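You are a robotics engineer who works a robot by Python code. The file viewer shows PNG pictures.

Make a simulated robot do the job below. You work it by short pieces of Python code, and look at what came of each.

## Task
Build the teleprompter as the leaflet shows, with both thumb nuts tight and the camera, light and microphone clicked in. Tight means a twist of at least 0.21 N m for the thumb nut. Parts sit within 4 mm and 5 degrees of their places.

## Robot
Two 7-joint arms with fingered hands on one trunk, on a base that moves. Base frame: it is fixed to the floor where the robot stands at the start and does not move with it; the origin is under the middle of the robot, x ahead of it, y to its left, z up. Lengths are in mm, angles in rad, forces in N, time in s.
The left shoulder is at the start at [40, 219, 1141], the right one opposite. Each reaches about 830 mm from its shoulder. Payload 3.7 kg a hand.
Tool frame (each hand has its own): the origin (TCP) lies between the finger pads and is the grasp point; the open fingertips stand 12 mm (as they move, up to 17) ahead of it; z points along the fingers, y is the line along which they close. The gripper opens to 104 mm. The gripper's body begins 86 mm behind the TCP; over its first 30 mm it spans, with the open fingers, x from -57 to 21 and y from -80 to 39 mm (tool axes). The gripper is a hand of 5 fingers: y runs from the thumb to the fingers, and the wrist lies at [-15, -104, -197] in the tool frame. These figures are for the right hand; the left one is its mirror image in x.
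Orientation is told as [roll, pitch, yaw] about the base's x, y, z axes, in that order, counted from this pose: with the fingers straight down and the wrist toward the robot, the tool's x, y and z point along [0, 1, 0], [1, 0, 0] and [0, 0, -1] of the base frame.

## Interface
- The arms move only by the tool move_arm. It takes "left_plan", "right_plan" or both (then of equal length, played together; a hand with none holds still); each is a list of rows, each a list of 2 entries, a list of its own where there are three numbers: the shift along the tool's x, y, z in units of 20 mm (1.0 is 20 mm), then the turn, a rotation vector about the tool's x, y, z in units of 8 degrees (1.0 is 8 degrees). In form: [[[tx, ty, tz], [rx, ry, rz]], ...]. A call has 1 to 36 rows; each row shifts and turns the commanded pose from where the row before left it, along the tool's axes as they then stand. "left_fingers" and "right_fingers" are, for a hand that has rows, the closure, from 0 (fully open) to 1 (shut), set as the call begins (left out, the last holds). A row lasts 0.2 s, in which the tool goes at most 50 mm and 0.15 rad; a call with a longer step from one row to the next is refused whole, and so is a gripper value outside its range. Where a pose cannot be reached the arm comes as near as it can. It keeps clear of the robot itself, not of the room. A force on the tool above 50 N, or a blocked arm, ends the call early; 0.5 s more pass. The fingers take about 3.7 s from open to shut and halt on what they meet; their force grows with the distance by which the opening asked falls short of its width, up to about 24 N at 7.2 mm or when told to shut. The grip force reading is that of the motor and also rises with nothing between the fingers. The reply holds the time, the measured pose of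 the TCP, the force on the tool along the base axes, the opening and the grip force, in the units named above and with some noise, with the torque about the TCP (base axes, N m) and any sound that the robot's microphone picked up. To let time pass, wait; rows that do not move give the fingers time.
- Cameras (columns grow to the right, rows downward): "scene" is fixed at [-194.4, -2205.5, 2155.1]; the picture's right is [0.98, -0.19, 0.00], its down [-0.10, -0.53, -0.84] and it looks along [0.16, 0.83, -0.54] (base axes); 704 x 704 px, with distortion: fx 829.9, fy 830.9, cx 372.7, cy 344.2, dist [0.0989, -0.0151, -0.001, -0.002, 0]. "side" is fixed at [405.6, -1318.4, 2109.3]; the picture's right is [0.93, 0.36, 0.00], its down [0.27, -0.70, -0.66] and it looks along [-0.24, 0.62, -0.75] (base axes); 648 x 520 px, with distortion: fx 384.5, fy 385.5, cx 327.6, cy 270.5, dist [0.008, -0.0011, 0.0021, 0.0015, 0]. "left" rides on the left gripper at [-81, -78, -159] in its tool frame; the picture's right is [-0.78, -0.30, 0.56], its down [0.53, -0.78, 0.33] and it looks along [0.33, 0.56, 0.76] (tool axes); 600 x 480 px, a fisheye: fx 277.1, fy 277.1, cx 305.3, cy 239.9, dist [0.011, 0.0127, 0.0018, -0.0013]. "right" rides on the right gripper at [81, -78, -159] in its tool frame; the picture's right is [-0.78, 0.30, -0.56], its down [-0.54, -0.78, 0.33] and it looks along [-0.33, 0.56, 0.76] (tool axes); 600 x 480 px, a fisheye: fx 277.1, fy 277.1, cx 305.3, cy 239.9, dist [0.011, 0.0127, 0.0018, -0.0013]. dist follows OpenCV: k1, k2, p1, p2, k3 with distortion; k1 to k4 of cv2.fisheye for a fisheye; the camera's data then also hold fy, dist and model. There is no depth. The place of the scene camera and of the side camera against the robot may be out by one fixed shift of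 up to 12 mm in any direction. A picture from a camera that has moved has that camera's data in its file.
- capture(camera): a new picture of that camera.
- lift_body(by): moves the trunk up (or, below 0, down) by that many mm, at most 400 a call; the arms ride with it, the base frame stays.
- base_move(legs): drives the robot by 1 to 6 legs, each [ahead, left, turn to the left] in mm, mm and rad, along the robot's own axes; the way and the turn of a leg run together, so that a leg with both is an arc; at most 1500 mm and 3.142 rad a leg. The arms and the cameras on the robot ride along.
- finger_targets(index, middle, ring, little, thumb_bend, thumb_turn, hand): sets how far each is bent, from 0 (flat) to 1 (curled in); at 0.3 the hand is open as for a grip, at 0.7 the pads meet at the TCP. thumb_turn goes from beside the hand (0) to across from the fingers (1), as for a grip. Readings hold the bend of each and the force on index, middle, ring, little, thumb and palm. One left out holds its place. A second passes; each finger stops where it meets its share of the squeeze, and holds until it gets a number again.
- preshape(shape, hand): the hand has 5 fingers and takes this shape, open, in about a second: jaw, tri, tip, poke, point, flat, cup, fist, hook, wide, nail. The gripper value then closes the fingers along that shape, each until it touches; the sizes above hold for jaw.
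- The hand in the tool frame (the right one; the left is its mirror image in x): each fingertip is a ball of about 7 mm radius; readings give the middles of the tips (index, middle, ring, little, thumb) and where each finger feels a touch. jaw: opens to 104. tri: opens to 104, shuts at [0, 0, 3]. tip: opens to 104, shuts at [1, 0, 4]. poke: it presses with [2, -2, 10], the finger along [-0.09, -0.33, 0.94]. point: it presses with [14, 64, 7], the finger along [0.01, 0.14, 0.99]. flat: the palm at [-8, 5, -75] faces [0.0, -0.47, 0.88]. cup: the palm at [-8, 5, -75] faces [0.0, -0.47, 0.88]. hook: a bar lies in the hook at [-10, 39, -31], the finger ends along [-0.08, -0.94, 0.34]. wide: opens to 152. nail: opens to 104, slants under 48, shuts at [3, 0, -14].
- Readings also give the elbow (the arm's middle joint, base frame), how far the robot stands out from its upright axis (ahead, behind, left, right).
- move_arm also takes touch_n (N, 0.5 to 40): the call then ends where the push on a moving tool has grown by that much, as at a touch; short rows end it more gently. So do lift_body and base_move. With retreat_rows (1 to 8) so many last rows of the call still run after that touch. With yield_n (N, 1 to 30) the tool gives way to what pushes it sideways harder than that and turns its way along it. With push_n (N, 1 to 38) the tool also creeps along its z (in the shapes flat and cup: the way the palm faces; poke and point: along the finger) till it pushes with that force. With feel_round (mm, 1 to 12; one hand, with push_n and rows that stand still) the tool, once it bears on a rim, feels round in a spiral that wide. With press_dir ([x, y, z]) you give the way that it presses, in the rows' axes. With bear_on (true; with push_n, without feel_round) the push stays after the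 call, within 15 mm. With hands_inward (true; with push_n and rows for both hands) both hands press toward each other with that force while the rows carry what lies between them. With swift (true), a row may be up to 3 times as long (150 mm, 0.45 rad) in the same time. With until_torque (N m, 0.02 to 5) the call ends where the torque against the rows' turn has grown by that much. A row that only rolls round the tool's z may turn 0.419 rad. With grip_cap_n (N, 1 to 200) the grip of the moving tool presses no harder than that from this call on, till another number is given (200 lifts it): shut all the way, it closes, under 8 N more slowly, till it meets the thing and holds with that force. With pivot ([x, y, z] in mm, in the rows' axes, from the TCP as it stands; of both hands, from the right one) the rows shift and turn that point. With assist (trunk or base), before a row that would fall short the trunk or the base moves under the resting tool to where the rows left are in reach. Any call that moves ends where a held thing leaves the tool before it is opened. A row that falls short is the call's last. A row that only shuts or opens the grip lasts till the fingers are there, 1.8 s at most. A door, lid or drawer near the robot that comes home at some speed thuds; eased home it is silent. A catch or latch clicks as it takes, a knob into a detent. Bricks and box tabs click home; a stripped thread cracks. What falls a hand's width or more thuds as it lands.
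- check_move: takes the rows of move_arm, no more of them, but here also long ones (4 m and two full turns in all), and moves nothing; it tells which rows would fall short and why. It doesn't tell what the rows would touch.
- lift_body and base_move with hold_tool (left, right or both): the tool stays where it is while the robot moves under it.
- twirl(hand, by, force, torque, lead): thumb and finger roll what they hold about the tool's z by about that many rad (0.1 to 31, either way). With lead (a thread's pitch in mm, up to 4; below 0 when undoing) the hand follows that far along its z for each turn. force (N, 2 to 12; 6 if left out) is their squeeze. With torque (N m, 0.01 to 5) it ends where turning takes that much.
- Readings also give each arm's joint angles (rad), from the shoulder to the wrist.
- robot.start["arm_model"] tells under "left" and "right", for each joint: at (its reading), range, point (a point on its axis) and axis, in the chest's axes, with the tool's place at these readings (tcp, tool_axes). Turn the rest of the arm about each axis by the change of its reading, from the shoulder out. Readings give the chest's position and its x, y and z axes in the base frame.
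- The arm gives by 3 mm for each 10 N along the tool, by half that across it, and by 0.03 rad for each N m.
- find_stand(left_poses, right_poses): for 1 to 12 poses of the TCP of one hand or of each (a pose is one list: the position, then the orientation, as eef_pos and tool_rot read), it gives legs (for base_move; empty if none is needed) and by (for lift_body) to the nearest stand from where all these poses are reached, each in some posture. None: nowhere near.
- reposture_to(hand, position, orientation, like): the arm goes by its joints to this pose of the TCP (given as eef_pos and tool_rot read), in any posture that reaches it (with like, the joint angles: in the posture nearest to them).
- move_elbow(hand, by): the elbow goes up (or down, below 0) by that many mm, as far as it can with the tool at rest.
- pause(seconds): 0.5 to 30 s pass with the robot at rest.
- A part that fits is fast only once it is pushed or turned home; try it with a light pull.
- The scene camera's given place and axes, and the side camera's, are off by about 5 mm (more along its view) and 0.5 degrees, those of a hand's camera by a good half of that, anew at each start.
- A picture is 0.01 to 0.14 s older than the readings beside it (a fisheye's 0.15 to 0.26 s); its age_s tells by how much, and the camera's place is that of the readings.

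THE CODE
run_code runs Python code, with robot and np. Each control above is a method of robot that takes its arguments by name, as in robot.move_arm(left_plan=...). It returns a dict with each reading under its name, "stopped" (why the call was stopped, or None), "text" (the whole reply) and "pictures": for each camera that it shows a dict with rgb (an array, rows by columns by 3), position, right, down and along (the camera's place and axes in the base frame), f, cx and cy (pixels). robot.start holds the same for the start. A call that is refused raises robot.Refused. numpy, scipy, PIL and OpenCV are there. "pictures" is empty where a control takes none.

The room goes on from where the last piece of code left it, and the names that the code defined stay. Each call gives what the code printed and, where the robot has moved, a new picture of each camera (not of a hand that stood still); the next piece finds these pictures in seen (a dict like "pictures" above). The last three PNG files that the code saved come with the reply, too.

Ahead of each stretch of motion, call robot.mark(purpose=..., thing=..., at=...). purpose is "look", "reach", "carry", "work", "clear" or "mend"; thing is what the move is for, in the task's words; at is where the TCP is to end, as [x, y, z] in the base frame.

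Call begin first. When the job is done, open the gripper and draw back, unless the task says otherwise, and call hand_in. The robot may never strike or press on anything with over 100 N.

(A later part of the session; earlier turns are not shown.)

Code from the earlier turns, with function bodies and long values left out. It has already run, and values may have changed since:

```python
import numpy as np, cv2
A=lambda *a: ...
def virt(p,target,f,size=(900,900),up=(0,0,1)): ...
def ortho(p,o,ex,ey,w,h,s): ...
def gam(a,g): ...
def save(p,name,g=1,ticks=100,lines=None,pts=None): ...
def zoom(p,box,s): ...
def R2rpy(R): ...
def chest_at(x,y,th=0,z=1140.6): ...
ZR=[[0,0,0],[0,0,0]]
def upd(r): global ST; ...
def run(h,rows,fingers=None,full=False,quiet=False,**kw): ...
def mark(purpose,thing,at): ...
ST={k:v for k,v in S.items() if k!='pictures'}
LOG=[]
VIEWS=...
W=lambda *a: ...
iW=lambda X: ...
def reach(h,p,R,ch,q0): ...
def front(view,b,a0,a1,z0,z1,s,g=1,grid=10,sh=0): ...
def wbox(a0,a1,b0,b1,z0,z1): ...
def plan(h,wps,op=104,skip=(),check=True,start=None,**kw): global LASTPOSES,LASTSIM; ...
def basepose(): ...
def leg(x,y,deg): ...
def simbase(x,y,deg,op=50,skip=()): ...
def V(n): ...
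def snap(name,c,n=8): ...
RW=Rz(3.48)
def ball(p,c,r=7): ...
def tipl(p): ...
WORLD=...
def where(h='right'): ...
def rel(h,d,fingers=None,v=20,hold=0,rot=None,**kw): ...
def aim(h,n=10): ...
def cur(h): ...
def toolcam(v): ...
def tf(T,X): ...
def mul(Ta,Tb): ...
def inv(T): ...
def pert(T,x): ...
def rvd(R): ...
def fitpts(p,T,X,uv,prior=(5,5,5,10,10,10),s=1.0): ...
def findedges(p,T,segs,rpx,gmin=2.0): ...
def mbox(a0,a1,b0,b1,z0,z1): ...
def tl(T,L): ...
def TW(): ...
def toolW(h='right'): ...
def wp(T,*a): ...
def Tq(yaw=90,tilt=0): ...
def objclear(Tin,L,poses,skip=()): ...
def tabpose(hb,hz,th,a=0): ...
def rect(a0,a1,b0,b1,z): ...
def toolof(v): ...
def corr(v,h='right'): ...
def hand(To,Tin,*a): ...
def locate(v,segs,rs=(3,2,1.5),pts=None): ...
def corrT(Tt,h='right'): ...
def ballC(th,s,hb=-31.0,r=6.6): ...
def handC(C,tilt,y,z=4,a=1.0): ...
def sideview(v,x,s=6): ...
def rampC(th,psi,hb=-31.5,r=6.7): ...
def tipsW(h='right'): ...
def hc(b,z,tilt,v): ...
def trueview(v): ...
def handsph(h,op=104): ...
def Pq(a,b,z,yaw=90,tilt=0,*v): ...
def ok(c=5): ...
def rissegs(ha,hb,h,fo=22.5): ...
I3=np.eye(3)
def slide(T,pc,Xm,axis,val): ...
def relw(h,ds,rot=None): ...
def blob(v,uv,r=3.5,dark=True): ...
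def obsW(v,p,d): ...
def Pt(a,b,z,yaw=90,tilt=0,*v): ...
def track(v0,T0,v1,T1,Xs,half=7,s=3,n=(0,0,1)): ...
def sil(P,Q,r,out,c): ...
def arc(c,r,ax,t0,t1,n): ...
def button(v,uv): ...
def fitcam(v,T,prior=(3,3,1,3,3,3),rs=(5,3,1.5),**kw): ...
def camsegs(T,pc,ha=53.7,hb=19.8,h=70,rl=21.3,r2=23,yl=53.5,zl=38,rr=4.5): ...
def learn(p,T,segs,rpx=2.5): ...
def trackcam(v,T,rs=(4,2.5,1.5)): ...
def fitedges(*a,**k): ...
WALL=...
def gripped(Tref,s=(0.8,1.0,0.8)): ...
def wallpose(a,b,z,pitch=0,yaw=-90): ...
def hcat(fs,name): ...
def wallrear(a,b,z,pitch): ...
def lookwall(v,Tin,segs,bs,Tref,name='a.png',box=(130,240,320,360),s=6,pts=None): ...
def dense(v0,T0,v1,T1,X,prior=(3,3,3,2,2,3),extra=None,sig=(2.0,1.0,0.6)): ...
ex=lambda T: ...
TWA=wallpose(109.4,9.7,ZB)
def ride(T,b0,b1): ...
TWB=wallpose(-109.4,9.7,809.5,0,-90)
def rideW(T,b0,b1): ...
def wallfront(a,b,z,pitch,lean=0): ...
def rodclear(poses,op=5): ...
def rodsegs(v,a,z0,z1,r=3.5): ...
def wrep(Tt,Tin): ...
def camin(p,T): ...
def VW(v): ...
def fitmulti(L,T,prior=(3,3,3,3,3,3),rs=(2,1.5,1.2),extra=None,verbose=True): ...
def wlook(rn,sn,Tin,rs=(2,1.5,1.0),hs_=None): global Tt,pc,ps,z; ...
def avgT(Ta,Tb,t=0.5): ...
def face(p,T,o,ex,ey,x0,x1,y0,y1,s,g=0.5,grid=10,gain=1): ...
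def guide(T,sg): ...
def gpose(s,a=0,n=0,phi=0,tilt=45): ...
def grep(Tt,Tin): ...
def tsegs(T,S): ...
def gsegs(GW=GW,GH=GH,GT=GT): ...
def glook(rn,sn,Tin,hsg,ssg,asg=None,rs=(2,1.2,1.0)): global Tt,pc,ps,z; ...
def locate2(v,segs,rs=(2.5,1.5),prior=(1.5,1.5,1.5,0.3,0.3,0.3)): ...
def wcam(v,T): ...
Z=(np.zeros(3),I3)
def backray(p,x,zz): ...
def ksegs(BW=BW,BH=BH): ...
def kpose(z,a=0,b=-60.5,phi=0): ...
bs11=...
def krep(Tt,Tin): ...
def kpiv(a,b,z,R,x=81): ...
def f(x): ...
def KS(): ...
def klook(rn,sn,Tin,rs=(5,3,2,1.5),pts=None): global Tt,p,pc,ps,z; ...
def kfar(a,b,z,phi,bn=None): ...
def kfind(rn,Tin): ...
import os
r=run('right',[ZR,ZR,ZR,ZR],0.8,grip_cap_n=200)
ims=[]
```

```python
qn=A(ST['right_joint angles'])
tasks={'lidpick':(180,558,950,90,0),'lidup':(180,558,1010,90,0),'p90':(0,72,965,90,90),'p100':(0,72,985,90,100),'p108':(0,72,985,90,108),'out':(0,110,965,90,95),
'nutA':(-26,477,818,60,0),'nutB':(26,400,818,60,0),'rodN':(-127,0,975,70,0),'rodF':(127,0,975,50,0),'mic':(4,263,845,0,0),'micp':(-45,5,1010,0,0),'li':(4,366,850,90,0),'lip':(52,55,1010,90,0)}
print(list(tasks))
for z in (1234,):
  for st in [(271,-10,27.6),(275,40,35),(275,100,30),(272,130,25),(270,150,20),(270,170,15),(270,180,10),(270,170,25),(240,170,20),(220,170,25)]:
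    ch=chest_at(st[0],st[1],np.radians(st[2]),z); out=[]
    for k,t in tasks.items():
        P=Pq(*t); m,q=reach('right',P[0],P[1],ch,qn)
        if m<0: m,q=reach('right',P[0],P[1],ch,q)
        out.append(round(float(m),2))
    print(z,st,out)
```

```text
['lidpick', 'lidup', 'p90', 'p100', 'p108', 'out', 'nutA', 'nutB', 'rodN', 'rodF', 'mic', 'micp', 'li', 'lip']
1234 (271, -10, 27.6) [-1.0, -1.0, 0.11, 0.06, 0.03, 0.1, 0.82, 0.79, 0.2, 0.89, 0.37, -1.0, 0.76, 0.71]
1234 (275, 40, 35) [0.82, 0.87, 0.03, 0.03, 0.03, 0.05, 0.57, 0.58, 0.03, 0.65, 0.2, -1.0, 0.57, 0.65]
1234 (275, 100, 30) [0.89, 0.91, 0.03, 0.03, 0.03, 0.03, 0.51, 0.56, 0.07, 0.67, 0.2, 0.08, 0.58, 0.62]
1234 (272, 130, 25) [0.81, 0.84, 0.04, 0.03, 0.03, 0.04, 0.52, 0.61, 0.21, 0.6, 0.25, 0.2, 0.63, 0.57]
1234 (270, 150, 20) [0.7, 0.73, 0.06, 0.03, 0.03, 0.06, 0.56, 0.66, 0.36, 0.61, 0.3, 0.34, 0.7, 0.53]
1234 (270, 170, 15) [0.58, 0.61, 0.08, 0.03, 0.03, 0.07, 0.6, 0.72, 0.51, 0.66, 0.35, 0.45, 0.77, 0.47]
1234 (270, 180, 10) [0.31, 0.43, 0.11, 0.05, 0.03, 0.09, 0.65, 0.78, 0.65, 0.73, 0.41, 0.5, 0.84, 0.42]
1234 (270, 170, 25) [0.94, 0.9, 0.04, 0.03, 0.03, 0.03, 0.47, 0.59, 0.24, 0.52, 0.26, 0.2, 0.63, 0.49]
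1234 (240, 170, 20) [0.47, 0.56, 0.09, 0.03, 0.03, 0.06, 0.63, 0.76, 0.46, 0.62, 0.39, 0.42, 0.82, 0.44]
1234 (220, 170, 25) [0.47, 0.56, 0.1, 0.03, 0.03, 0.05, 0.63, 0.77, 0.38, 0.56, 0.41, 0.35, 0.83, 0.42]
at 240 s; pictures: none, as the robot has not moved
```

```python
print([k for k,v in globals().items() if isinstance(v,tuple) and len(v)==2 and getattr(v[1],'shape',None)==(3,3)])
rng=np.random.default_rng(0)
def allik(h,P,ch,n=25):
    rg=A(robot.start['arm_model'][h]['range']); out=[]
    for i in range(n):
        q0=rg[:,0]+(rg[:,1]-rg[:,0])*rng.uniform(0.1,0.9,7)
        m,q=reach(h,P[0],P[1],ch,q0); m,q=reach(h,P[0],P[1],ch,q)
        if m>0 and not any(np.abs(q-o[1]).max()<0.3 for o in out): out.append((m,q))
    return sorted(out,key=lambda o:-o[0])
for st in [(271,-10,27.6),(270,150,20)]:
    ch=chest_at(st[0],st[1],np.radians(st[2]),1234)
    for h in ('right','left'):
        for k in ('lidpick','p90','p100'):
            print(st,h,k,[(round(m,2),q.round(2).tolist()) for m,q in allik(h,Pq(*tasks[k]),ch)[:3]])
for v in VIEWS:
    if v[0]=='r' and int(v[1:])<25: print(v, iW(V(v)['position']).round(0),end='; ')
```

```text
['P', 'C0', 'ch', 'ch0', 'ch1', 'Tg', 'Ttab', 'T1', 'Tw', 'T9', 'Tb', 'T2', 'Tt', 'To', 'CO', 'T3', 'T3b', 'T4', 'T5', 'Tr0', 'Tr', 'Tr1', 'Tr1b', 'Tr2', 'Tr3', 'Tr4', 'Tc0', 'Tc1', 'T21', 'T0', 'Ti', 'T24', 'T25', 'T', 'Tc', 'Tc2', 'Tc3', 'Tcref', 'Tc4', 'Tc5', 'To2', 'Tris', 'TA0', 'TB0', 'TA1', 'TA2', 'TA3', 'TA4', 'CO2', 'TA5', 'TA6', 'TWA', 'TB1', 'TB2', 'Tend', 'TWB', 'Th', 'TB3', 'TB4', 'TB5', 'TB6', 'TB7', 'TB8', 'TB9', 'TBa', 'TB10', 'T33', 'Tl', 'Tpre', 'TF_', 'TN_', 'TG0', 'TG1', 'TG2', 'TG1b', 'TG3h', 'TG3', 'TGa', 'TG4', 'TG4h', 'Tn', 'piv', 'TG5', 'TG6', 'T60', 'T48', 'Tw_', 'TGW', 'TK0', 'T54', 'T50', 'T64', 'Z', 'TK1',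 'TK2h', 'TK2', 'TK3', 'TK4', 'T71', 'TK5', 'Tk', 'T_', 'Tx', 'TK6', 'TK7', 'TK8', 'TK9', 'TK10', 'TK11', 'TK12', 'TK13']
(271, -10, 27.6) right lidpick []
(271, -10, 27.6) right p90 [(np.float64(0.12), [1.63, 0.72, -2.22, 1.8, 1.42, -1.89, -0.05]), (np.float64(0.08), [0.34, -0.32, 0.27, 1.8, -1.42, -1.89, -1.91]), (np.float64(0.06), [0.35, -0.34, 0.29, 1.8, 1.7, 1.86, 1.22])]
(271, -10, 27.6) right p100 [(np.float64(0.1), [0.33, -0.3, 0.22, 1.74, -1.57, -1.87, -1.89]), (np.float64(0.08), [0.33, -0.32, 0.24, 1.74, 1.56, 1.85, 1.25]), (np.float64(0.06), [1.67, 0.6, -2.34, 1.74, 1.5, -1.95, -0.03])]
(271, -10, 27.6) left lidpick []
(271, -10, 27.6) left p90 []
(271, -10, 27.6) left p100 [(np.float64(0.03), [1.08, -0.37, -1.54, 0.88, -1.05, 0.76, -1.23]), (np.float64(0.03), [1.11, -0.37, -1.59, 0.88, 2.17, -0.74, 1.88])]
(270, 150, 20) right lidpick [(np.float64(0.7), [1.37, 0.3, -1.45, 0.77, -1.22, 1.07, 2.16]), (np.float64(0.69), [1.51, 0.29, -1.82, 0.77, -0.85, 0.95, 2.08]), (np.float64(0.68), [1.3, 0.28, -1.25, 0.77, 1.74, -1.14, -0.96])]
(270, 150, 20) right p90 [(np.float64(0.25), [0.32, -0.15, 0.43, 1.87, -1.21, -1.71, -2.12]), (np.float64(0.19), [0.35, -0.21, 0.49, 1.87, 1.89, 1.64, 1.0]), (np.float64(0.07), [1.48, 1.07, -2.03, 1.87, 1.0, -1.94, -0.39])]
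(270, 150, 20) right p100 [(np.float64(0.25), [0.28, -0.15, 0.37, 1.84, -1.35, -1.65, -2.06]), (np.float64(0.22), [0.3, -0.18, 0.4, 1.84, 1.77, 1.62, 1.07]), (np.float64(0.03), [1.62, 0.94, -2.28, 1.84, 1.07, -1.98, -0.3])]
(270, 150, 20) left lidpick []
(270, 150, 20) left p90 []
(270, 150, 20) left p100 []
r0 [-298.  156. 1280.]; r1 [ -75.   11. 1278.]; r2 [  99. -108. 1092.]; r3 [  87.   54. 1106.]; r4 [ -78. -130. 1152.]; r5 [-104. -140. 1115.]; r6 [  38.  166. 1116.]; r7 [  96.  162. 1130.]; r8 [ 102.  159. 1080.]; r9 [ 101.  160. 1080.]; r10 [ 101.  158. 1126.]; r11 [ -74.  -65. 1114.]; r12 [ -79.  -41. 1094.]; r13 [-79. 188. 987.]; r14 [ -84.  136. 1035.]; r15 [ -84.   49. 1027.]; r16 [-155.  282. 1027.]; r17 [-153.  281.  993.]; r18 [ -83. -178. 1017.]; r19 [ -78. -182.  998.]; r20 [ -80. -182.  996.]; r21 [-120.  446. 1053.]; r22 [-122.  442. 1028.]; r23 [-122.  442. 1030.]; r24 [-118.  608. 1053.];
at 240 s; pictures: none, as the robot has not moved
```

```python
ims=[gam(V(v)['rgb'],0.6) for v in ['r10','r11','r12','r13','r14','r15']]
save(np.vstack([np.hstack(ims[:3]),np.hstack(ims[3:])]),'a.png',ticks=0)
for k in ['T1','T2','T3','T3b','T4','T5','TG1','TG2','TG3','TG4','TG5','TG6']:
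    T_=globals()[k]; print(k,T_[0].round(1),rvd(T_[1]).round(1))
for v in ['r10','r11','r12','r13','r14','r15','r56','r57','r58','r59','r60','r61','r62']:
    T_=toolof(v); print(v, [np.round(x,1) for x in (iW(T_[0]),np.degrees(R2rpy(RW.T@T_[1])))])
print(len(LOG), type(LOG[0]))
Sx=handsph('right',5); print(Sx.round(0).tolist())
```

```text
T1 [ -0.5  73.1 939.4] [-39.4  -0.4   3.8]
T2 [ 1.9 -2.7 -6.2] [  2.  178.7   4. ]
T3 [ 1.8 -3.1 -7.3] [  0.6 179.9   3.8]
T3b [ 1.8 -3.1 -7. ] [  0.6 179.3   3.8]
T4 [ 2.1 -3.  -7.4] [  1.  179.2   4.8]
T5 [ 0.7 39.9 -4.5] [  -1.9 -177.2  -29.6]
TG1 [ -2.6  -1.1 102.6] [ -0.5 179.9  -0.2]
TG2 [ -1.6  -4.  101.7] [-12.2 179.1   4.5]
TG3 [-2.3 -2.9 99.2] [-11.9 179.4   2.2]
TG4 [-2.7  5.4 99.4] [ -7.3 179.7  -6.3]
TG5 [ -2.6   6.2 100.4] [ -7.  179.6  -6. ]
TG6 [ -3.3   8.8 105.1] [ -7.9 178.5  -5.6]
r10 [array([-525. ,  545.1,  970.1]), array([ 0. , -0. , 86.7])]
r11 [array([-721.8,  317.9,  947.9]), array([ 1.2,  7.2, 90.5])]
r12 [array([-719.4,  324.3,  924.9]), array([ 0.7, 10.8, 85.3])]
r13 [array([-716.2,  394.6,  851.2]), array([ 0.1, 66.1, 85.6])]
r14 [array([-719.9,  373.5,  880.1]), array([-0.8, 54.3, 85.3])]
r15 [array([-719.8,  373.6,  853.4]), array([-0.3, 24.8, 85.9])]
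r56 [array([-522.7,  795.4, 1021.7]), array([-0.2,  0.2, 86.8])]
r57 [array([-512.1,  799.8,  907.6]), array([-0.2,  0.2, 86.6])]
r58 [array([-512.4,  802.1,  908.5]), array([ 0.2,  0.2, 86.8])]
r59 [array([-513.6,  801.6,  944.3]), array([ 0.3,  0.2, 86.5])]
r60 [array([-718.2,  479.4, 1039. ]), array([ 5.5, 41.8, 96.8])]
r61 [array([-716.8,  453.2, 1013.5]), array([ 7.6, 43.1, 97.6])]
r62 [array([-720.2,  457.2, 1016.5]), array([ 3.1, 48.9, 93.6])]
100 <class 'dict'>
[[8.0, 10.0, 4.0, 7.0], [8.0, 14.0, -3.0, 8.0], [8.0, 18.0, -10.0, 8.0], [8.0, 22.0, -18.0, 9.0], [8.0, 26.0, -25.0, 9.0], [8.0, 30.0, -32.0, 10.0], [8.0, 30.0, -32.0, 10.0], [8.0, 29.0, -45.0, 11.0], [8.0, 27.0, -59.0, 12.0], [8.0, 26.0, -72.0, 13.0], [-10.0, 10.0, 4.0, 7.0], [-10.0, 15.0, -3.0, 8.0], [-10.0, 20.0, -10.0, 8.0], [-10.0, 26.0, -18.0, 9.0], [-10.0, 31.0, -25.0, 9.0], [-10.0, 36.0, -32.0, 10.0], [-10.0, 36.0, -32.0, 10.0], [-10.0, 33.0, -45.0, 11.0], [-10.0, 29.0, -59.0, 12.0], [-10.0, 26.0, -72.0, 13.0], [-27.0, -7.0, -57.0, 7.0], [-27.0, -1.0, -52.0, 8.0], [-27.0, 5.0, -48.0, 8.0], [-27.0, 10.0, -43.0, 9.0], [-27.0, 16.0, -39.0, 9.0], [-27.0, 22.0, -34.0, 10.0], [-27.0, 22.0, -34.0, 10.0], [-27.0, 23.0, -47.0, 11.0], [-27.0, 25.0, -61.0, 12.0], [-27.0, 26.0, -74.0, 13.0], [-41.0, -7.0, -62.0, 7.0], [-41.0, -1.0, -58.0, 8.0], [-41.0, 5.0, -55.0, 8.0], [-41.0, 10.0, -51.0, 9.0], [-41.0, 16.0, -48.0, 9.0], [-41.0, 22.0, -44.0, 10.0], [-41.0, 22.0, -44.0, 10.0], [-41.0, 23.0, -56.0, 11.0], [-41.0, 25.0, -67.0, 12.0], [-41.0, 26.0, -79.0, 13.0], [0.0, -10.0, 3.0, 7.0], [0.0, -15.0, -6.0, 8.0], [0.0, -20.0, -14.0, 9.0], [0.0, -24.0, -23.0, 10.0], [0.0, -29.0, -31.0, 11.0], [0.0, -33.0, -40.0, 12.0], [0.0, -33.0, -40.0, 12.0], [0.0, -36.0, -60.0, 15.0], [0.0, -39.0, -80.0, 17.0], [0.0, -42.0, -100.0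, 20.0], [-36.0, 10.0, -90.0, 22.0], [-36.0, -9.0, -103.0, 23.0], [-36.0, -29.0, -115.0, 24.0], [-36.0, -48.0, -128.0, 25.0], [0.0, 10.0, -90.0, 22.0], [0.0, -9.0, -103.0, 23.0], [0.0, -29.0, -115.0, 24.0], [0.0, -48.0, -128.0, 25.0], [-15.0, -62.0, -142.0, 40.0], [-15.0, -83.0, -170.0, 44.0], [-15.0, -104.0, -197.0, 48.0], [81.0, -78.0, -159.0, 22.0], [50.0, -78.0, -159.0, 18.0], [20.0, -78.0, -159.0, 15.0]]
at 240 s; pictures: a.png
```

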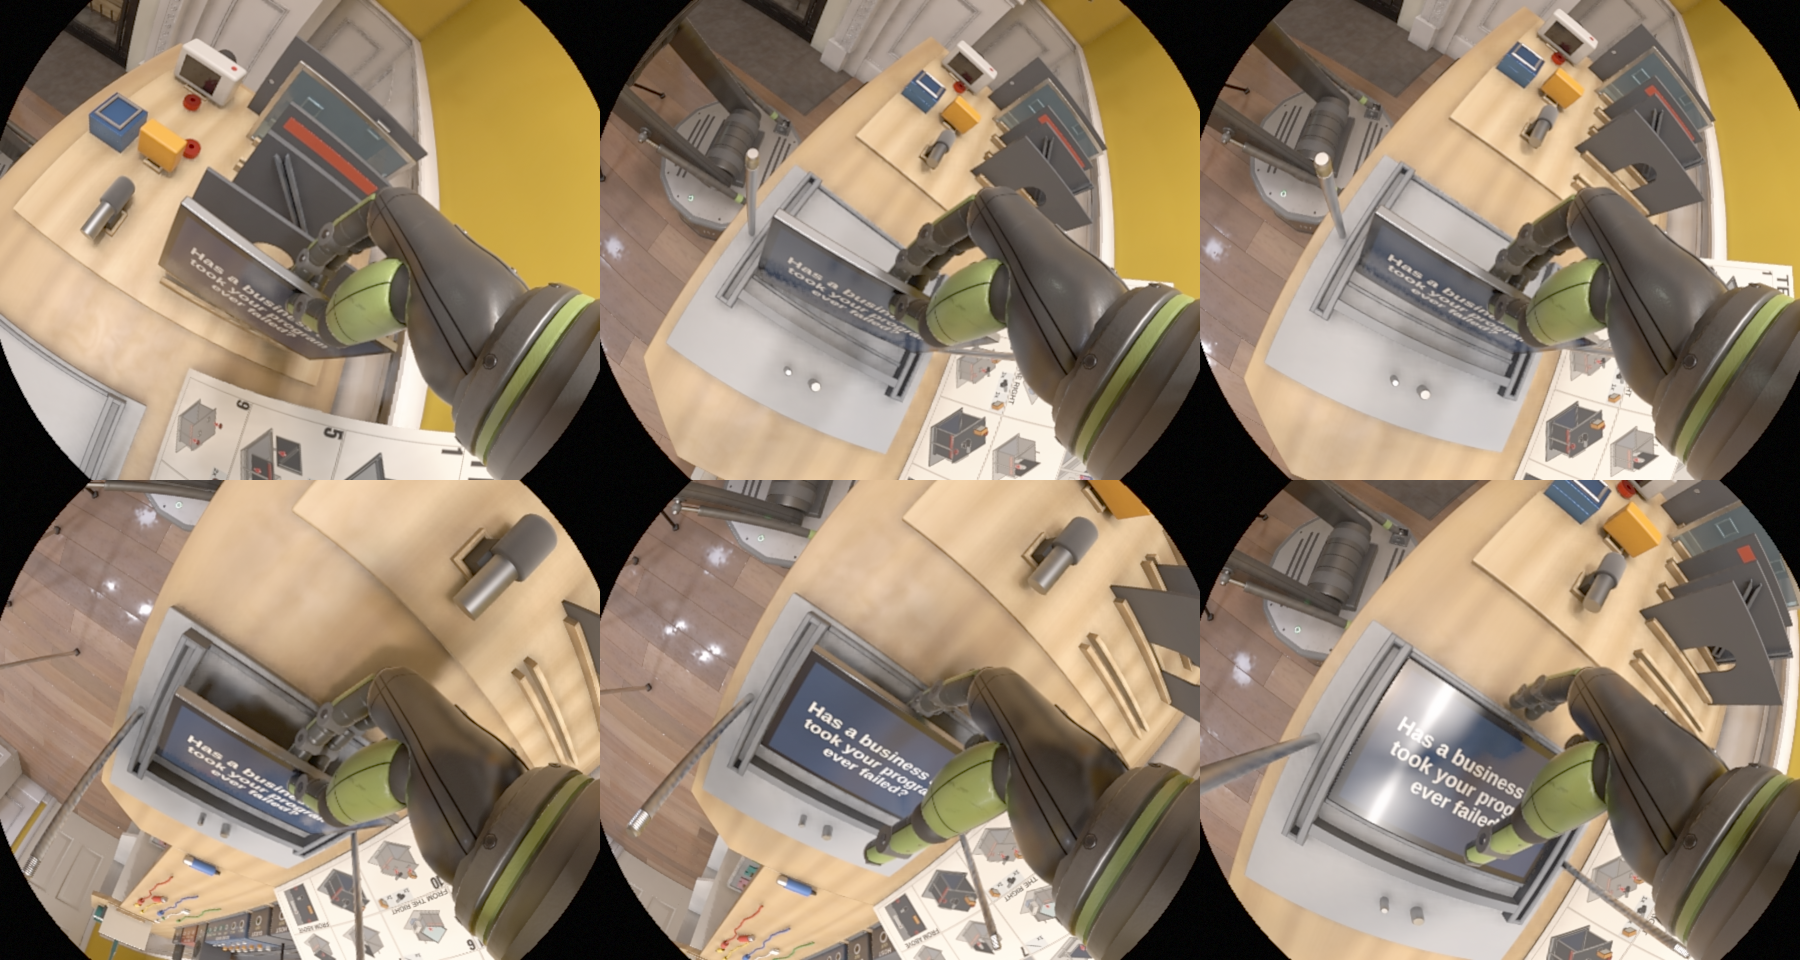

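```python
tasks2={'lidpick':(180,558,950,90,0),'p70':(0,72,975,90,70),'p80':(0,72,975,90,80),'p70h':(0,50,1050,90,70),'out':(0,120,965,90,75),
'nutA':(-26,477,818,45,0),'nutB':(26,400,818,45,0),'rodN':(-127,0,975,45,0),'rodF':(127,0,975,45,0),'mic':(4,263,845,0,0),'micp':(-45,5,1010,0,0),'li':(4,366,850,90,0),'lip':(52,55,1010,90,0),'li0':(4,366,850,0,0),'lip0':(52,55,1010,0,0)}
print(list(tasks2))
for st in [(270,150,20),(270,150,14),(270,170,15),(270,180,11),(255,170,16),(240,170,19),(220,170,23)]:
    ch=chest_at(st[0],st[1],np.radians(st[2]),1234); out=[]
    for k,t in tasks2.items():
        P=Pq(*t); m,q=reach('right',P[0],P[1],ch,qn); m,q=reach('right',P[0],P[1],ch,q)
        out.append(round(float(m),2))
    print(st,out)
print(KS()[0][:2]); print(bs11)
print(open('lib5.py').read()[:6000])
```

```text
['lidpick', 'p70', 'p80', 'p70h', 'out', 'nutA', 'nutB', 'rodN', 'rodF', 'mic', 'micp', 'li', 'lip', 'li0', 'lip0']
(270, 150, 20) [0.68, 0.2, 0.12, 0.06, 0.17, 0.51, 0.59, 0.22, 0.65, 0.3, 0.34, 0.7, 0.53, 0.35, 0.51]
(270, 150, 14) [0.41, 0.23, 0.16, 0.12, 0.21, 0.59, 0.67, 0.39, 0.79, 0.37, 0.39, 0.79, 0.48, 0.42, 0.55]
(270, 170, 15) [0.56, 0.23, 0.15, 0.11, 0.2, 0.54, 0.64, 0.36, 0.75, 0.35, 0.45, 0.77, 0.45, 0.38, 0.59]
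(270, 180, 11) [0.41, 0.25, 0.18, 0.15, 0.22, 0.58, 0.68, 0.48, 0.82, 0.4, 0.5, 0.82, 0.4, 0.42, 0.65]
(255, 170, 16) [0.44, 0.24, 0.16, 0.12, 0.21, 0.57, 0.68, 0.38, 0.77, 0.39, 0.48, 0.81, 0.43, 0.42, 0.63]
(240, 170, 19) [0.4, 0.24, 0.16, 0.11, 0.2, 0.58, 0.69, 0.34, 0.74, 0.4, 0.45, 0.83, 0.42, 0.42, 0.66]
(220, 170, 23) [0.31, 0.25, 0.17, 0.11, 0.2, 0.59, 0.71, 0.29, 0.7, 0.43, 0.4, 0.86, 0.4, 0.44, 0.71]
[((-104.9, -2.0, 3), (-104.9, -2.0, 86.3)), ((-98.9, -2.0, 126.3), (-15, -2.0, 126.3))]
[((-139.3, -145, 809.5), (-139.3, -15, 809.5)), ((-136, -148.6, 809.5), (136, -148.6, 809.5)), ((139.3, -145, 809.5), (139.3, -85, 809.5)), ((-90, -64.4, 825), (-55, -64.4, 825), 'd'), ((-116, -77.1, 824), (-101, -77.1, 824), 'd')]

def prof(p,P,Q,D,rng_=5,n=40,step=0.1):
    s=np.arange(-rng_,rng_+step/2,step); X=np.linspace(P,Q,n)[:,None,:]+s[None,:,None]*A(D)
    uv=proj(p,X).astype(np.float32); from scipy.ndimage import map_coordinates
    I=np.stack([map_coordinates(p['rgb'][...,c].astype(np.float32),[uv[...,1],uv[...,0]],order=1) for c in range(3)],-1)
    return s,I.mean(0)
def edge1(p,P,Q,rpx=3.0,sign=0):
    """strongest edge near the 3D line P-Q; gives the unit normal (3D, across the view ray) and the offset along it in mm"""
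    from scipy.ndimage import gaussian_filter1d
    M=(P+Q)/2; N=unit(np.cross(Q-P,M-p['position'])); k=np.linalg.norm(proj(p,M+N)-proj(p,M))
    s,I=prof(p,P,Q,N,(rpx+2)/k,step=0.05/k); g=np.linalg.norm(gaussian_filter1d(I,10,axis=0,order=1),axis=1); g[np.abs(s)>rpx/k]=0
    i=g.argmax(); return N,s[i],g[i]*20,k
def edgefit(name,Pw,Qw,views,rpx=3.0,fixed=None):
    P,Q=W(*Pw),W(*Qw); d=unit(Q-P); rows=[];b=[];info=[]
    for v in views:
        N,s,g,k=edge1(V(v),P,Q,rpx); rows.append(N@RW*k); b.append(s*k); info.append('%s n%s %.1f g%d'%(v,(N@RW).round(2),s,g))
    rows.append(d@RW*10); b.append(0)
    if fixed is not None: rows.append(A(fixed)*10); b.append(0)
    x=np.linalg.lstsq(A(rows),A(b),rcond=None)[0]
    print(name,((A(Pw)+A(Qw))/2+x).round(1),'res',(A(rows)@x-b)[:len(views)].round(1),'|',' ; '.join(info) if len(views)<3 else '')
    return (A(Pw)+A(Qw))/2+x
at 240 s; pictures: none, as the robot has not moved
```

```python
CO=(np.zeros(3),I3)
mark('clear','back panel',W(15,-20,1035))
p0,R0_=cur('right')
rows=plan('right',[(p0+A(0,0,32),R0_,10),Pq(15,-20,1035,90,0,25)],op=20,skip=('back','cam','lens'))
r=run('right',rows+[ZR],None)
snap('r81','right'); snap('s37','scene')
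Tt=locate('r81',bs11[:3]); p=wcam('r81',Tt)
save(zoom(p,(100,140,460,460),3),'a.png',0.55,lines=tl(TWA,WALL)+tl(TWB,WALL))
save(np.vstack([face(p,Z,(0,0,954.2),(1,0,0),(0,1,0),-140,140,-85,100,5,g=0.5,grid=10,gain=1.3)]),'b.png',ticks=0)
q=virt(V('s37'),W(0,-30,900),7000,(1100,800)); save(q,'c.png',0.6)
```

```text
right rows 9 clear (45.7, 'wallF', 35, 0) ikerr 0.0 margin 0.47 q [ 1.54  1.82 -1.55  1.74  2.19 -1.36 -1.3 ]
check: every row is in reach
t 242.2 stopped: None
  right pos [ 756.6 -292.8 1035.8] rot [ 0.002 -0.001  1.634] F [ 0.1 -1.1  0.1] T [-0.03  0.01  0.  ] open 20.2 grip 0.1 ff [0.  0.1 0.1 0.  0.  0. ]
     q [ 1.637  1.827 -1.62   1.749  2.171 -1.384 -1.285] margin 0.62 chest [ 273.7  -11.8 1234.4]
  > right joints allow a turn about the tool's z of: [2.793, -2.269]
edgefit dx [-1.62 -0.17  0.21 -0.12 -0.29 -0.25] sd [1.28 0.92 1.49 0.21 0.28 0.09] n 43 rms 0.4 per seg [-0.1, -0.0]
at 242 s; pictures: scene, right, side, a.png, b.png, c.png
```

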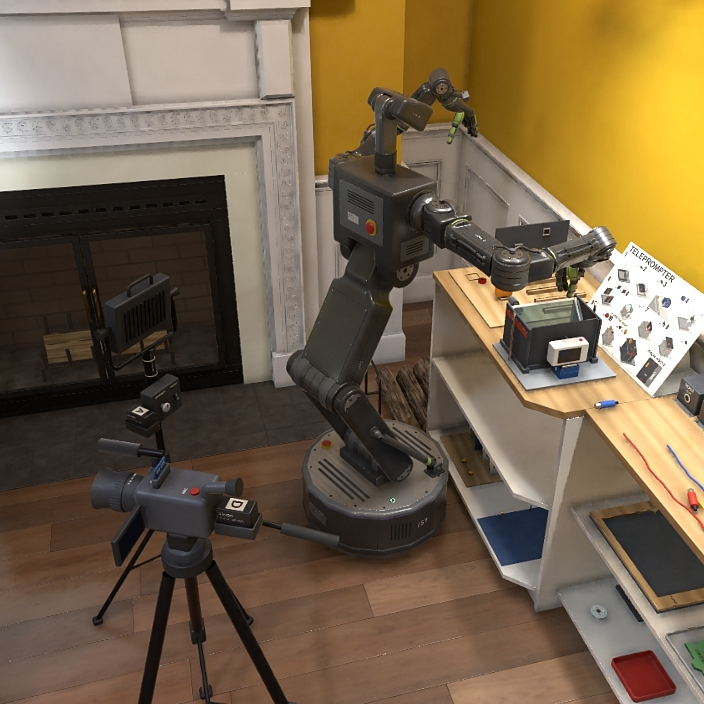

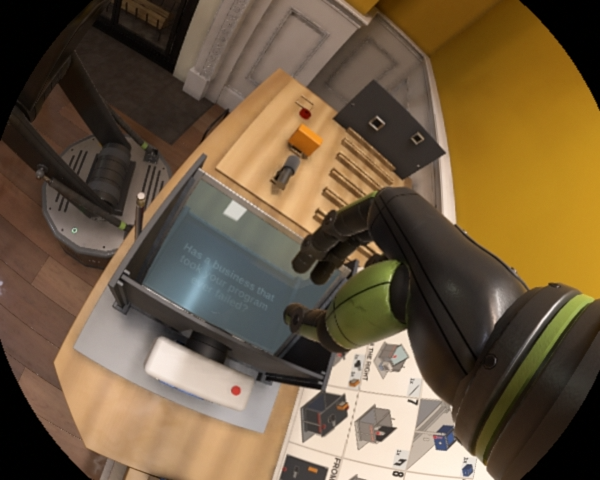

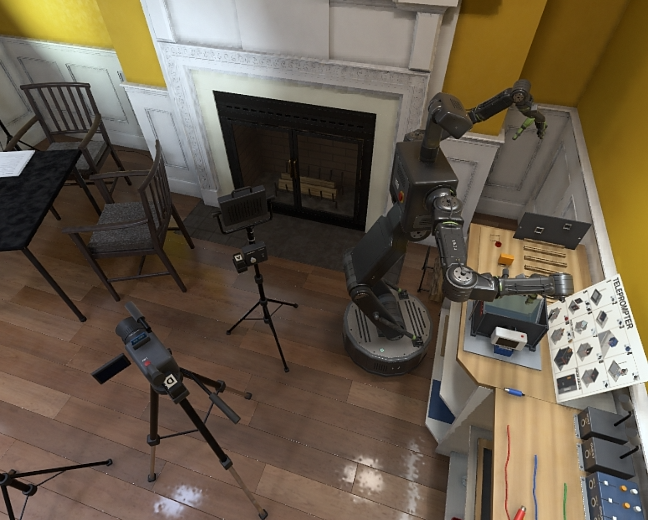

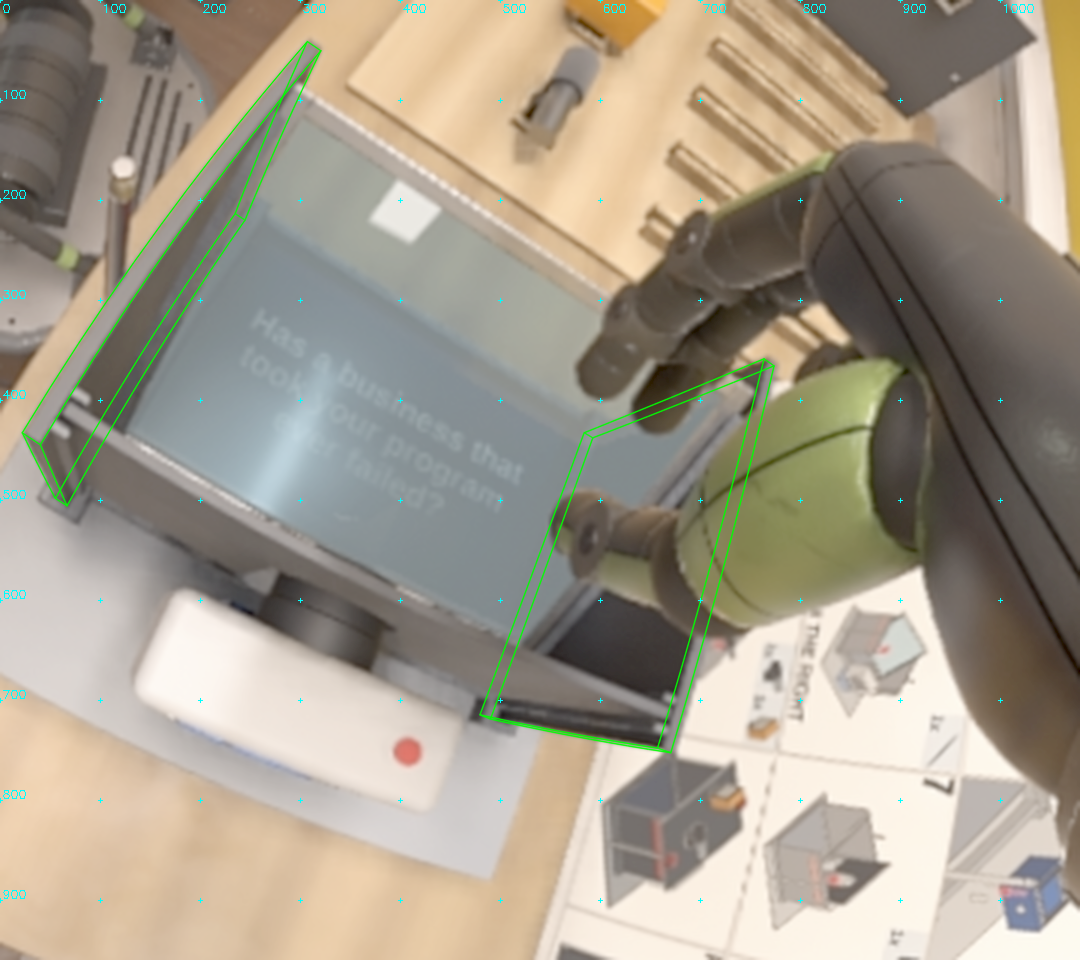

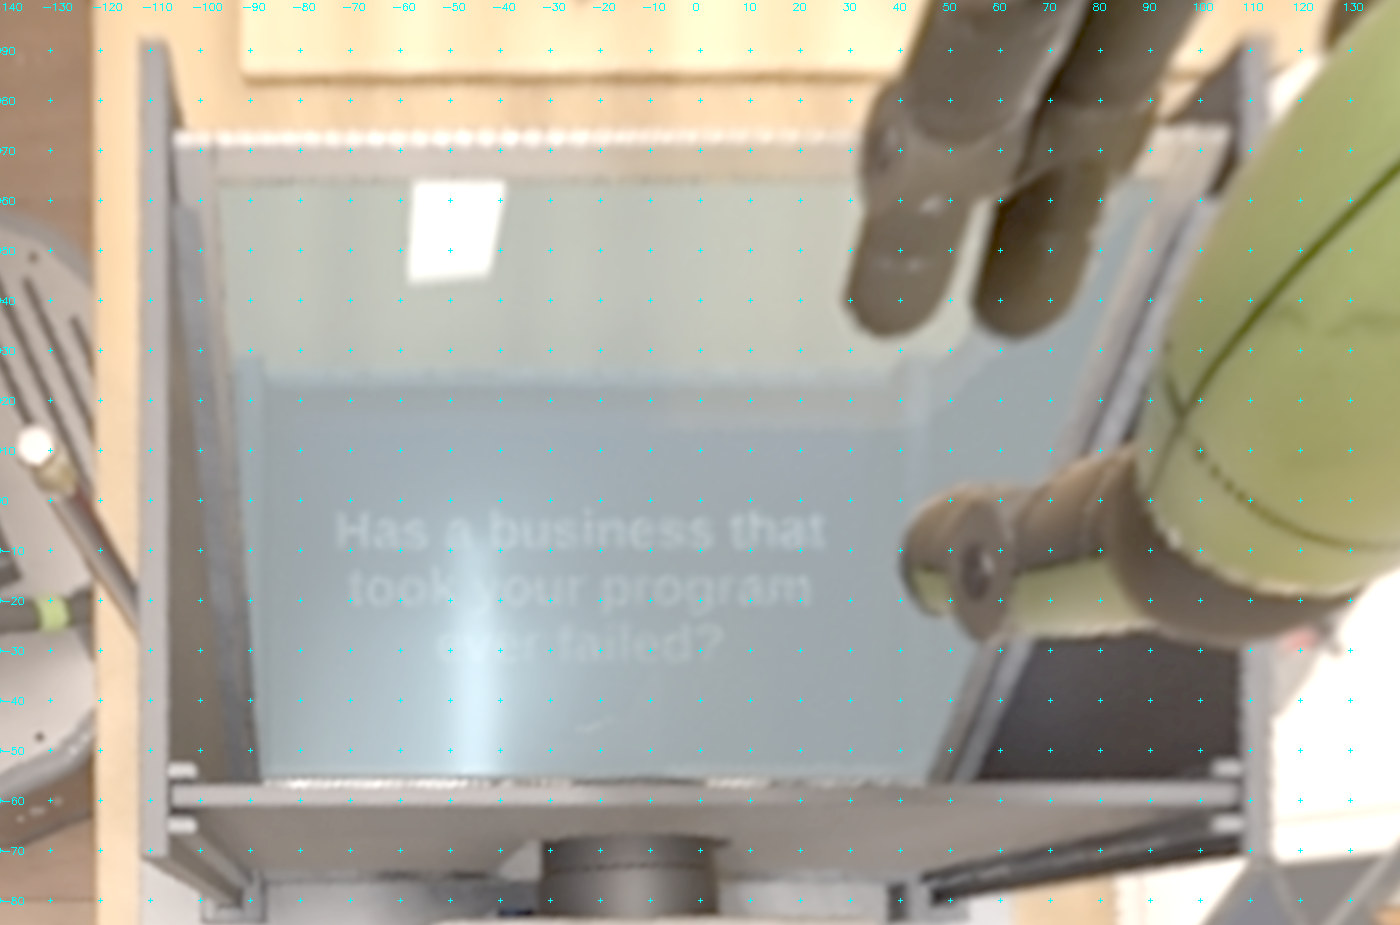

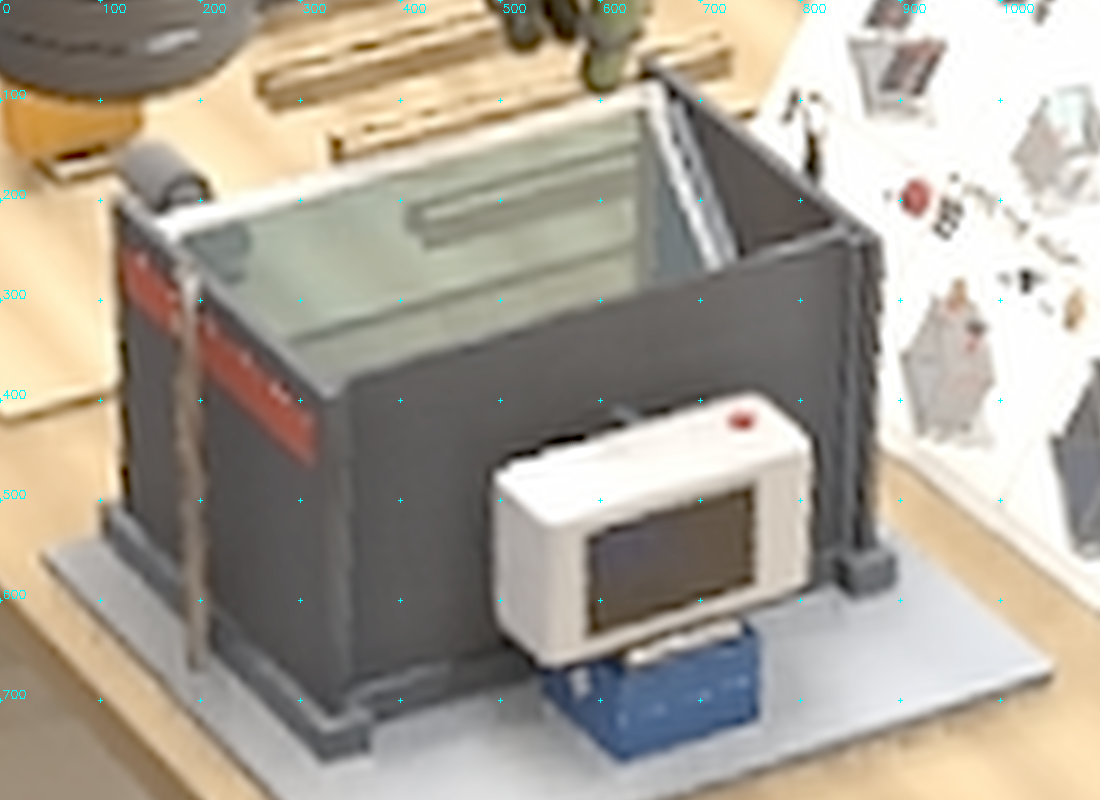

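```python
mark('reach','lid',W(181,558,950))
rows=plan('right',[Pq(125,340,1035,90,0,45)],op=50)
p1=LASTPOSES[-1]
print('after ride', iW(ride(p1,basepose(),(265,165,15))[0]))
r=run('right',rows+[ZR],0.55)
snap('r82','right')
simbase(265,165,15)
save(V('r82'),'a.png',0.6)
```

```text
right rows 11 clear (72.0, 'back', 40, 0) ikerr 0.0 margin 0.65 q [ 1.46  0.83 -1.41  1.44  1.85 -1.1  -0.62]
check: every row is in reach
after ride [ 127.054  391.666 1035.   ]
t 245.0 stopped: None
  right pos [ 845.7   72.  1033.5] rot [ 0.002 -0.001  1.634] F [-0.1 -0.6 -0.2] T [ 0.01 -0.02 -0.02] open 44.8 grip 0.2 ff [0.  0.  0.  0.  0.  0.1]
     q [ 1.623  0.848 -1.656  1.461  1.991 -0.99  -0.663] margin 0.87 chest [ 275.9   -9.9 1234.4]
  > right joints allow a turn about the tool's z of: [3.84, -1.396]
left (262.5, 'wall', 15) [ 733.  519. 1245.] elbow [ 461.  622. 1230.]
right (137.3, 'lid', 1) [ 841.  122. 1038.] elbow [ 635. -195. 1246.]
at 245 s; pictures: scene, right, side, a.png
```

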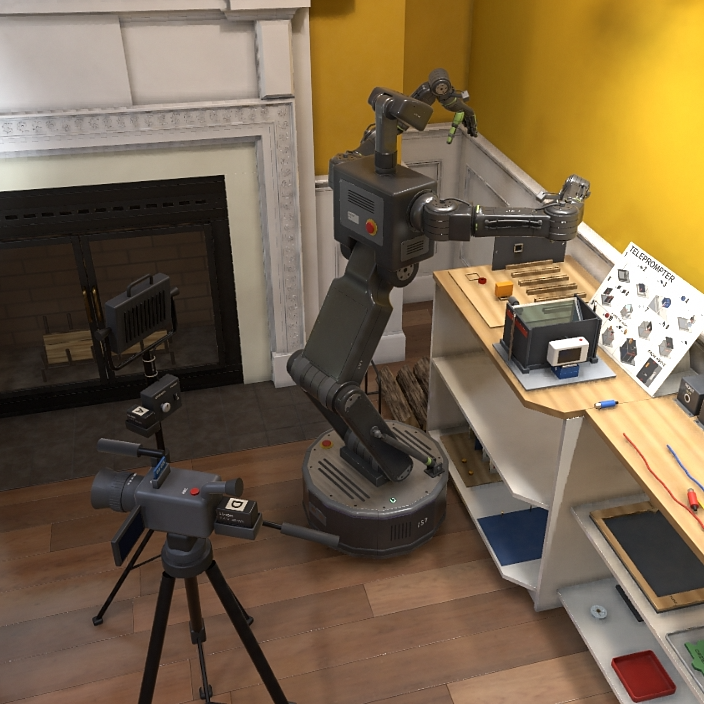

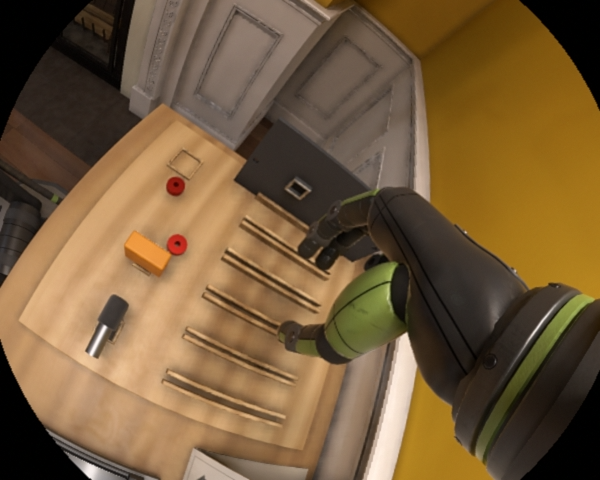

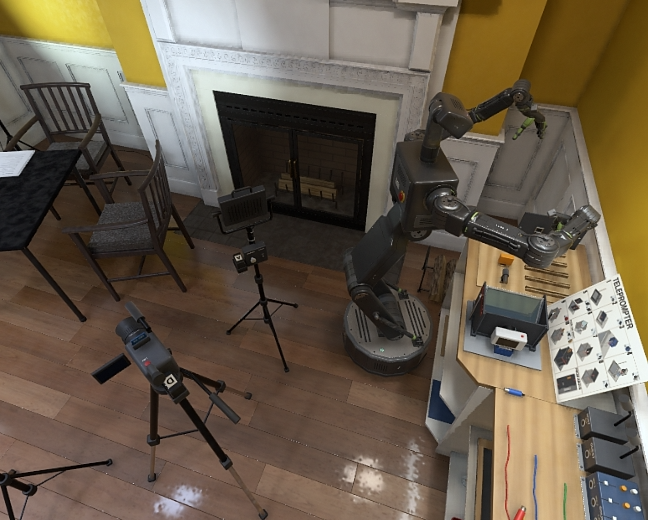

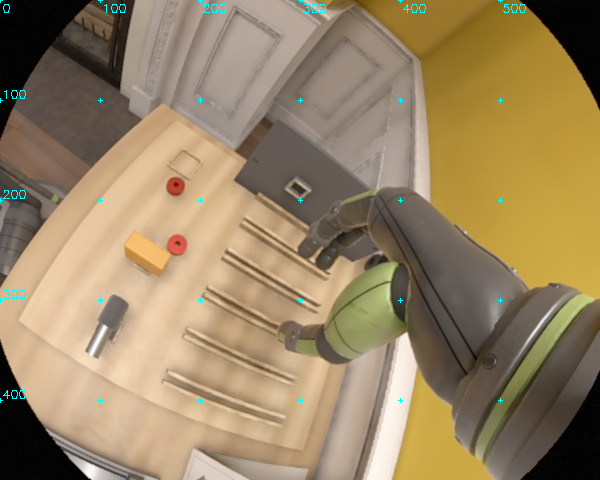

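```python
r=robot.base_move(legs=[leg(265,165,15)]); upd(r); print(r['stopped'], r['robot x, y, heading'], basepose(), where())
snap('r83','right'); snap('l12','left'); snap('s38','scene'); snap('d16','side')
# lid model: origin between the holes on the shoe face; x=a, z=up (to the front), y=into the plate
def lidlines(LW,LF,LR,LT,HD,HA,shoes=True):
    L=mbox(-LW,LW,0,LT,-LR,LF)
    th=np.linspace(0,2*np.pi,25)
    for s in(-1,1): L.append(np.stack([s*HA+HD/2*np.cos(th),0*th,HD/2*np.sin(th)],1))
    if shoes:
        for (x,z,w,h) in SHOES:
            L+=mbox(x-w/2,x+w/2,-h,0,z-w/2,z+w/2); w-=8
            L.append(A([(x-w/2,-h,z-w/2),(x+w/2,-h,z-w/2),(x+w/2,-h,z+w/2),(x-w/2,-h,z+w/2),(x-w/2,-h,z-w/2)]))
    return L
SHOES=[(-48,9.5,31,8),(48,59,27.5,8)]
LD=lidlines(138,90.5,71.5,5,10,127.4)
TL0=(A(182.5,556.5,880),I3)
ims=[]
for v in ['r56','r60','r66','r68','r82','r83','l11','l12']:
    p=V(v); d=np.linalg.norm(p['position']-W(182,557,890)); q=virt(p,W(182,557,890),d*1.45,(480,400)); save(q,'t.png',0.55,ticks=0,lines=tl(mul(TW(),TL0),LD)); ims.append(cv2.imread('t.png')[...,::-1])
save(np.vstack([np.hstack(ims[:4]),np.hstack(ims[4:])]),'a.png',ticks=0); os.remove('t.png')
```

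```text
None [265.3, 164.9, 0.249] [264.396 167.846   0.254] (array([ 123.6,  385.1, 1033.9]), array([-0.01,  0.29, 77.1 ]))
at 247 s; pictures: scene, right, left, side, a.png
```

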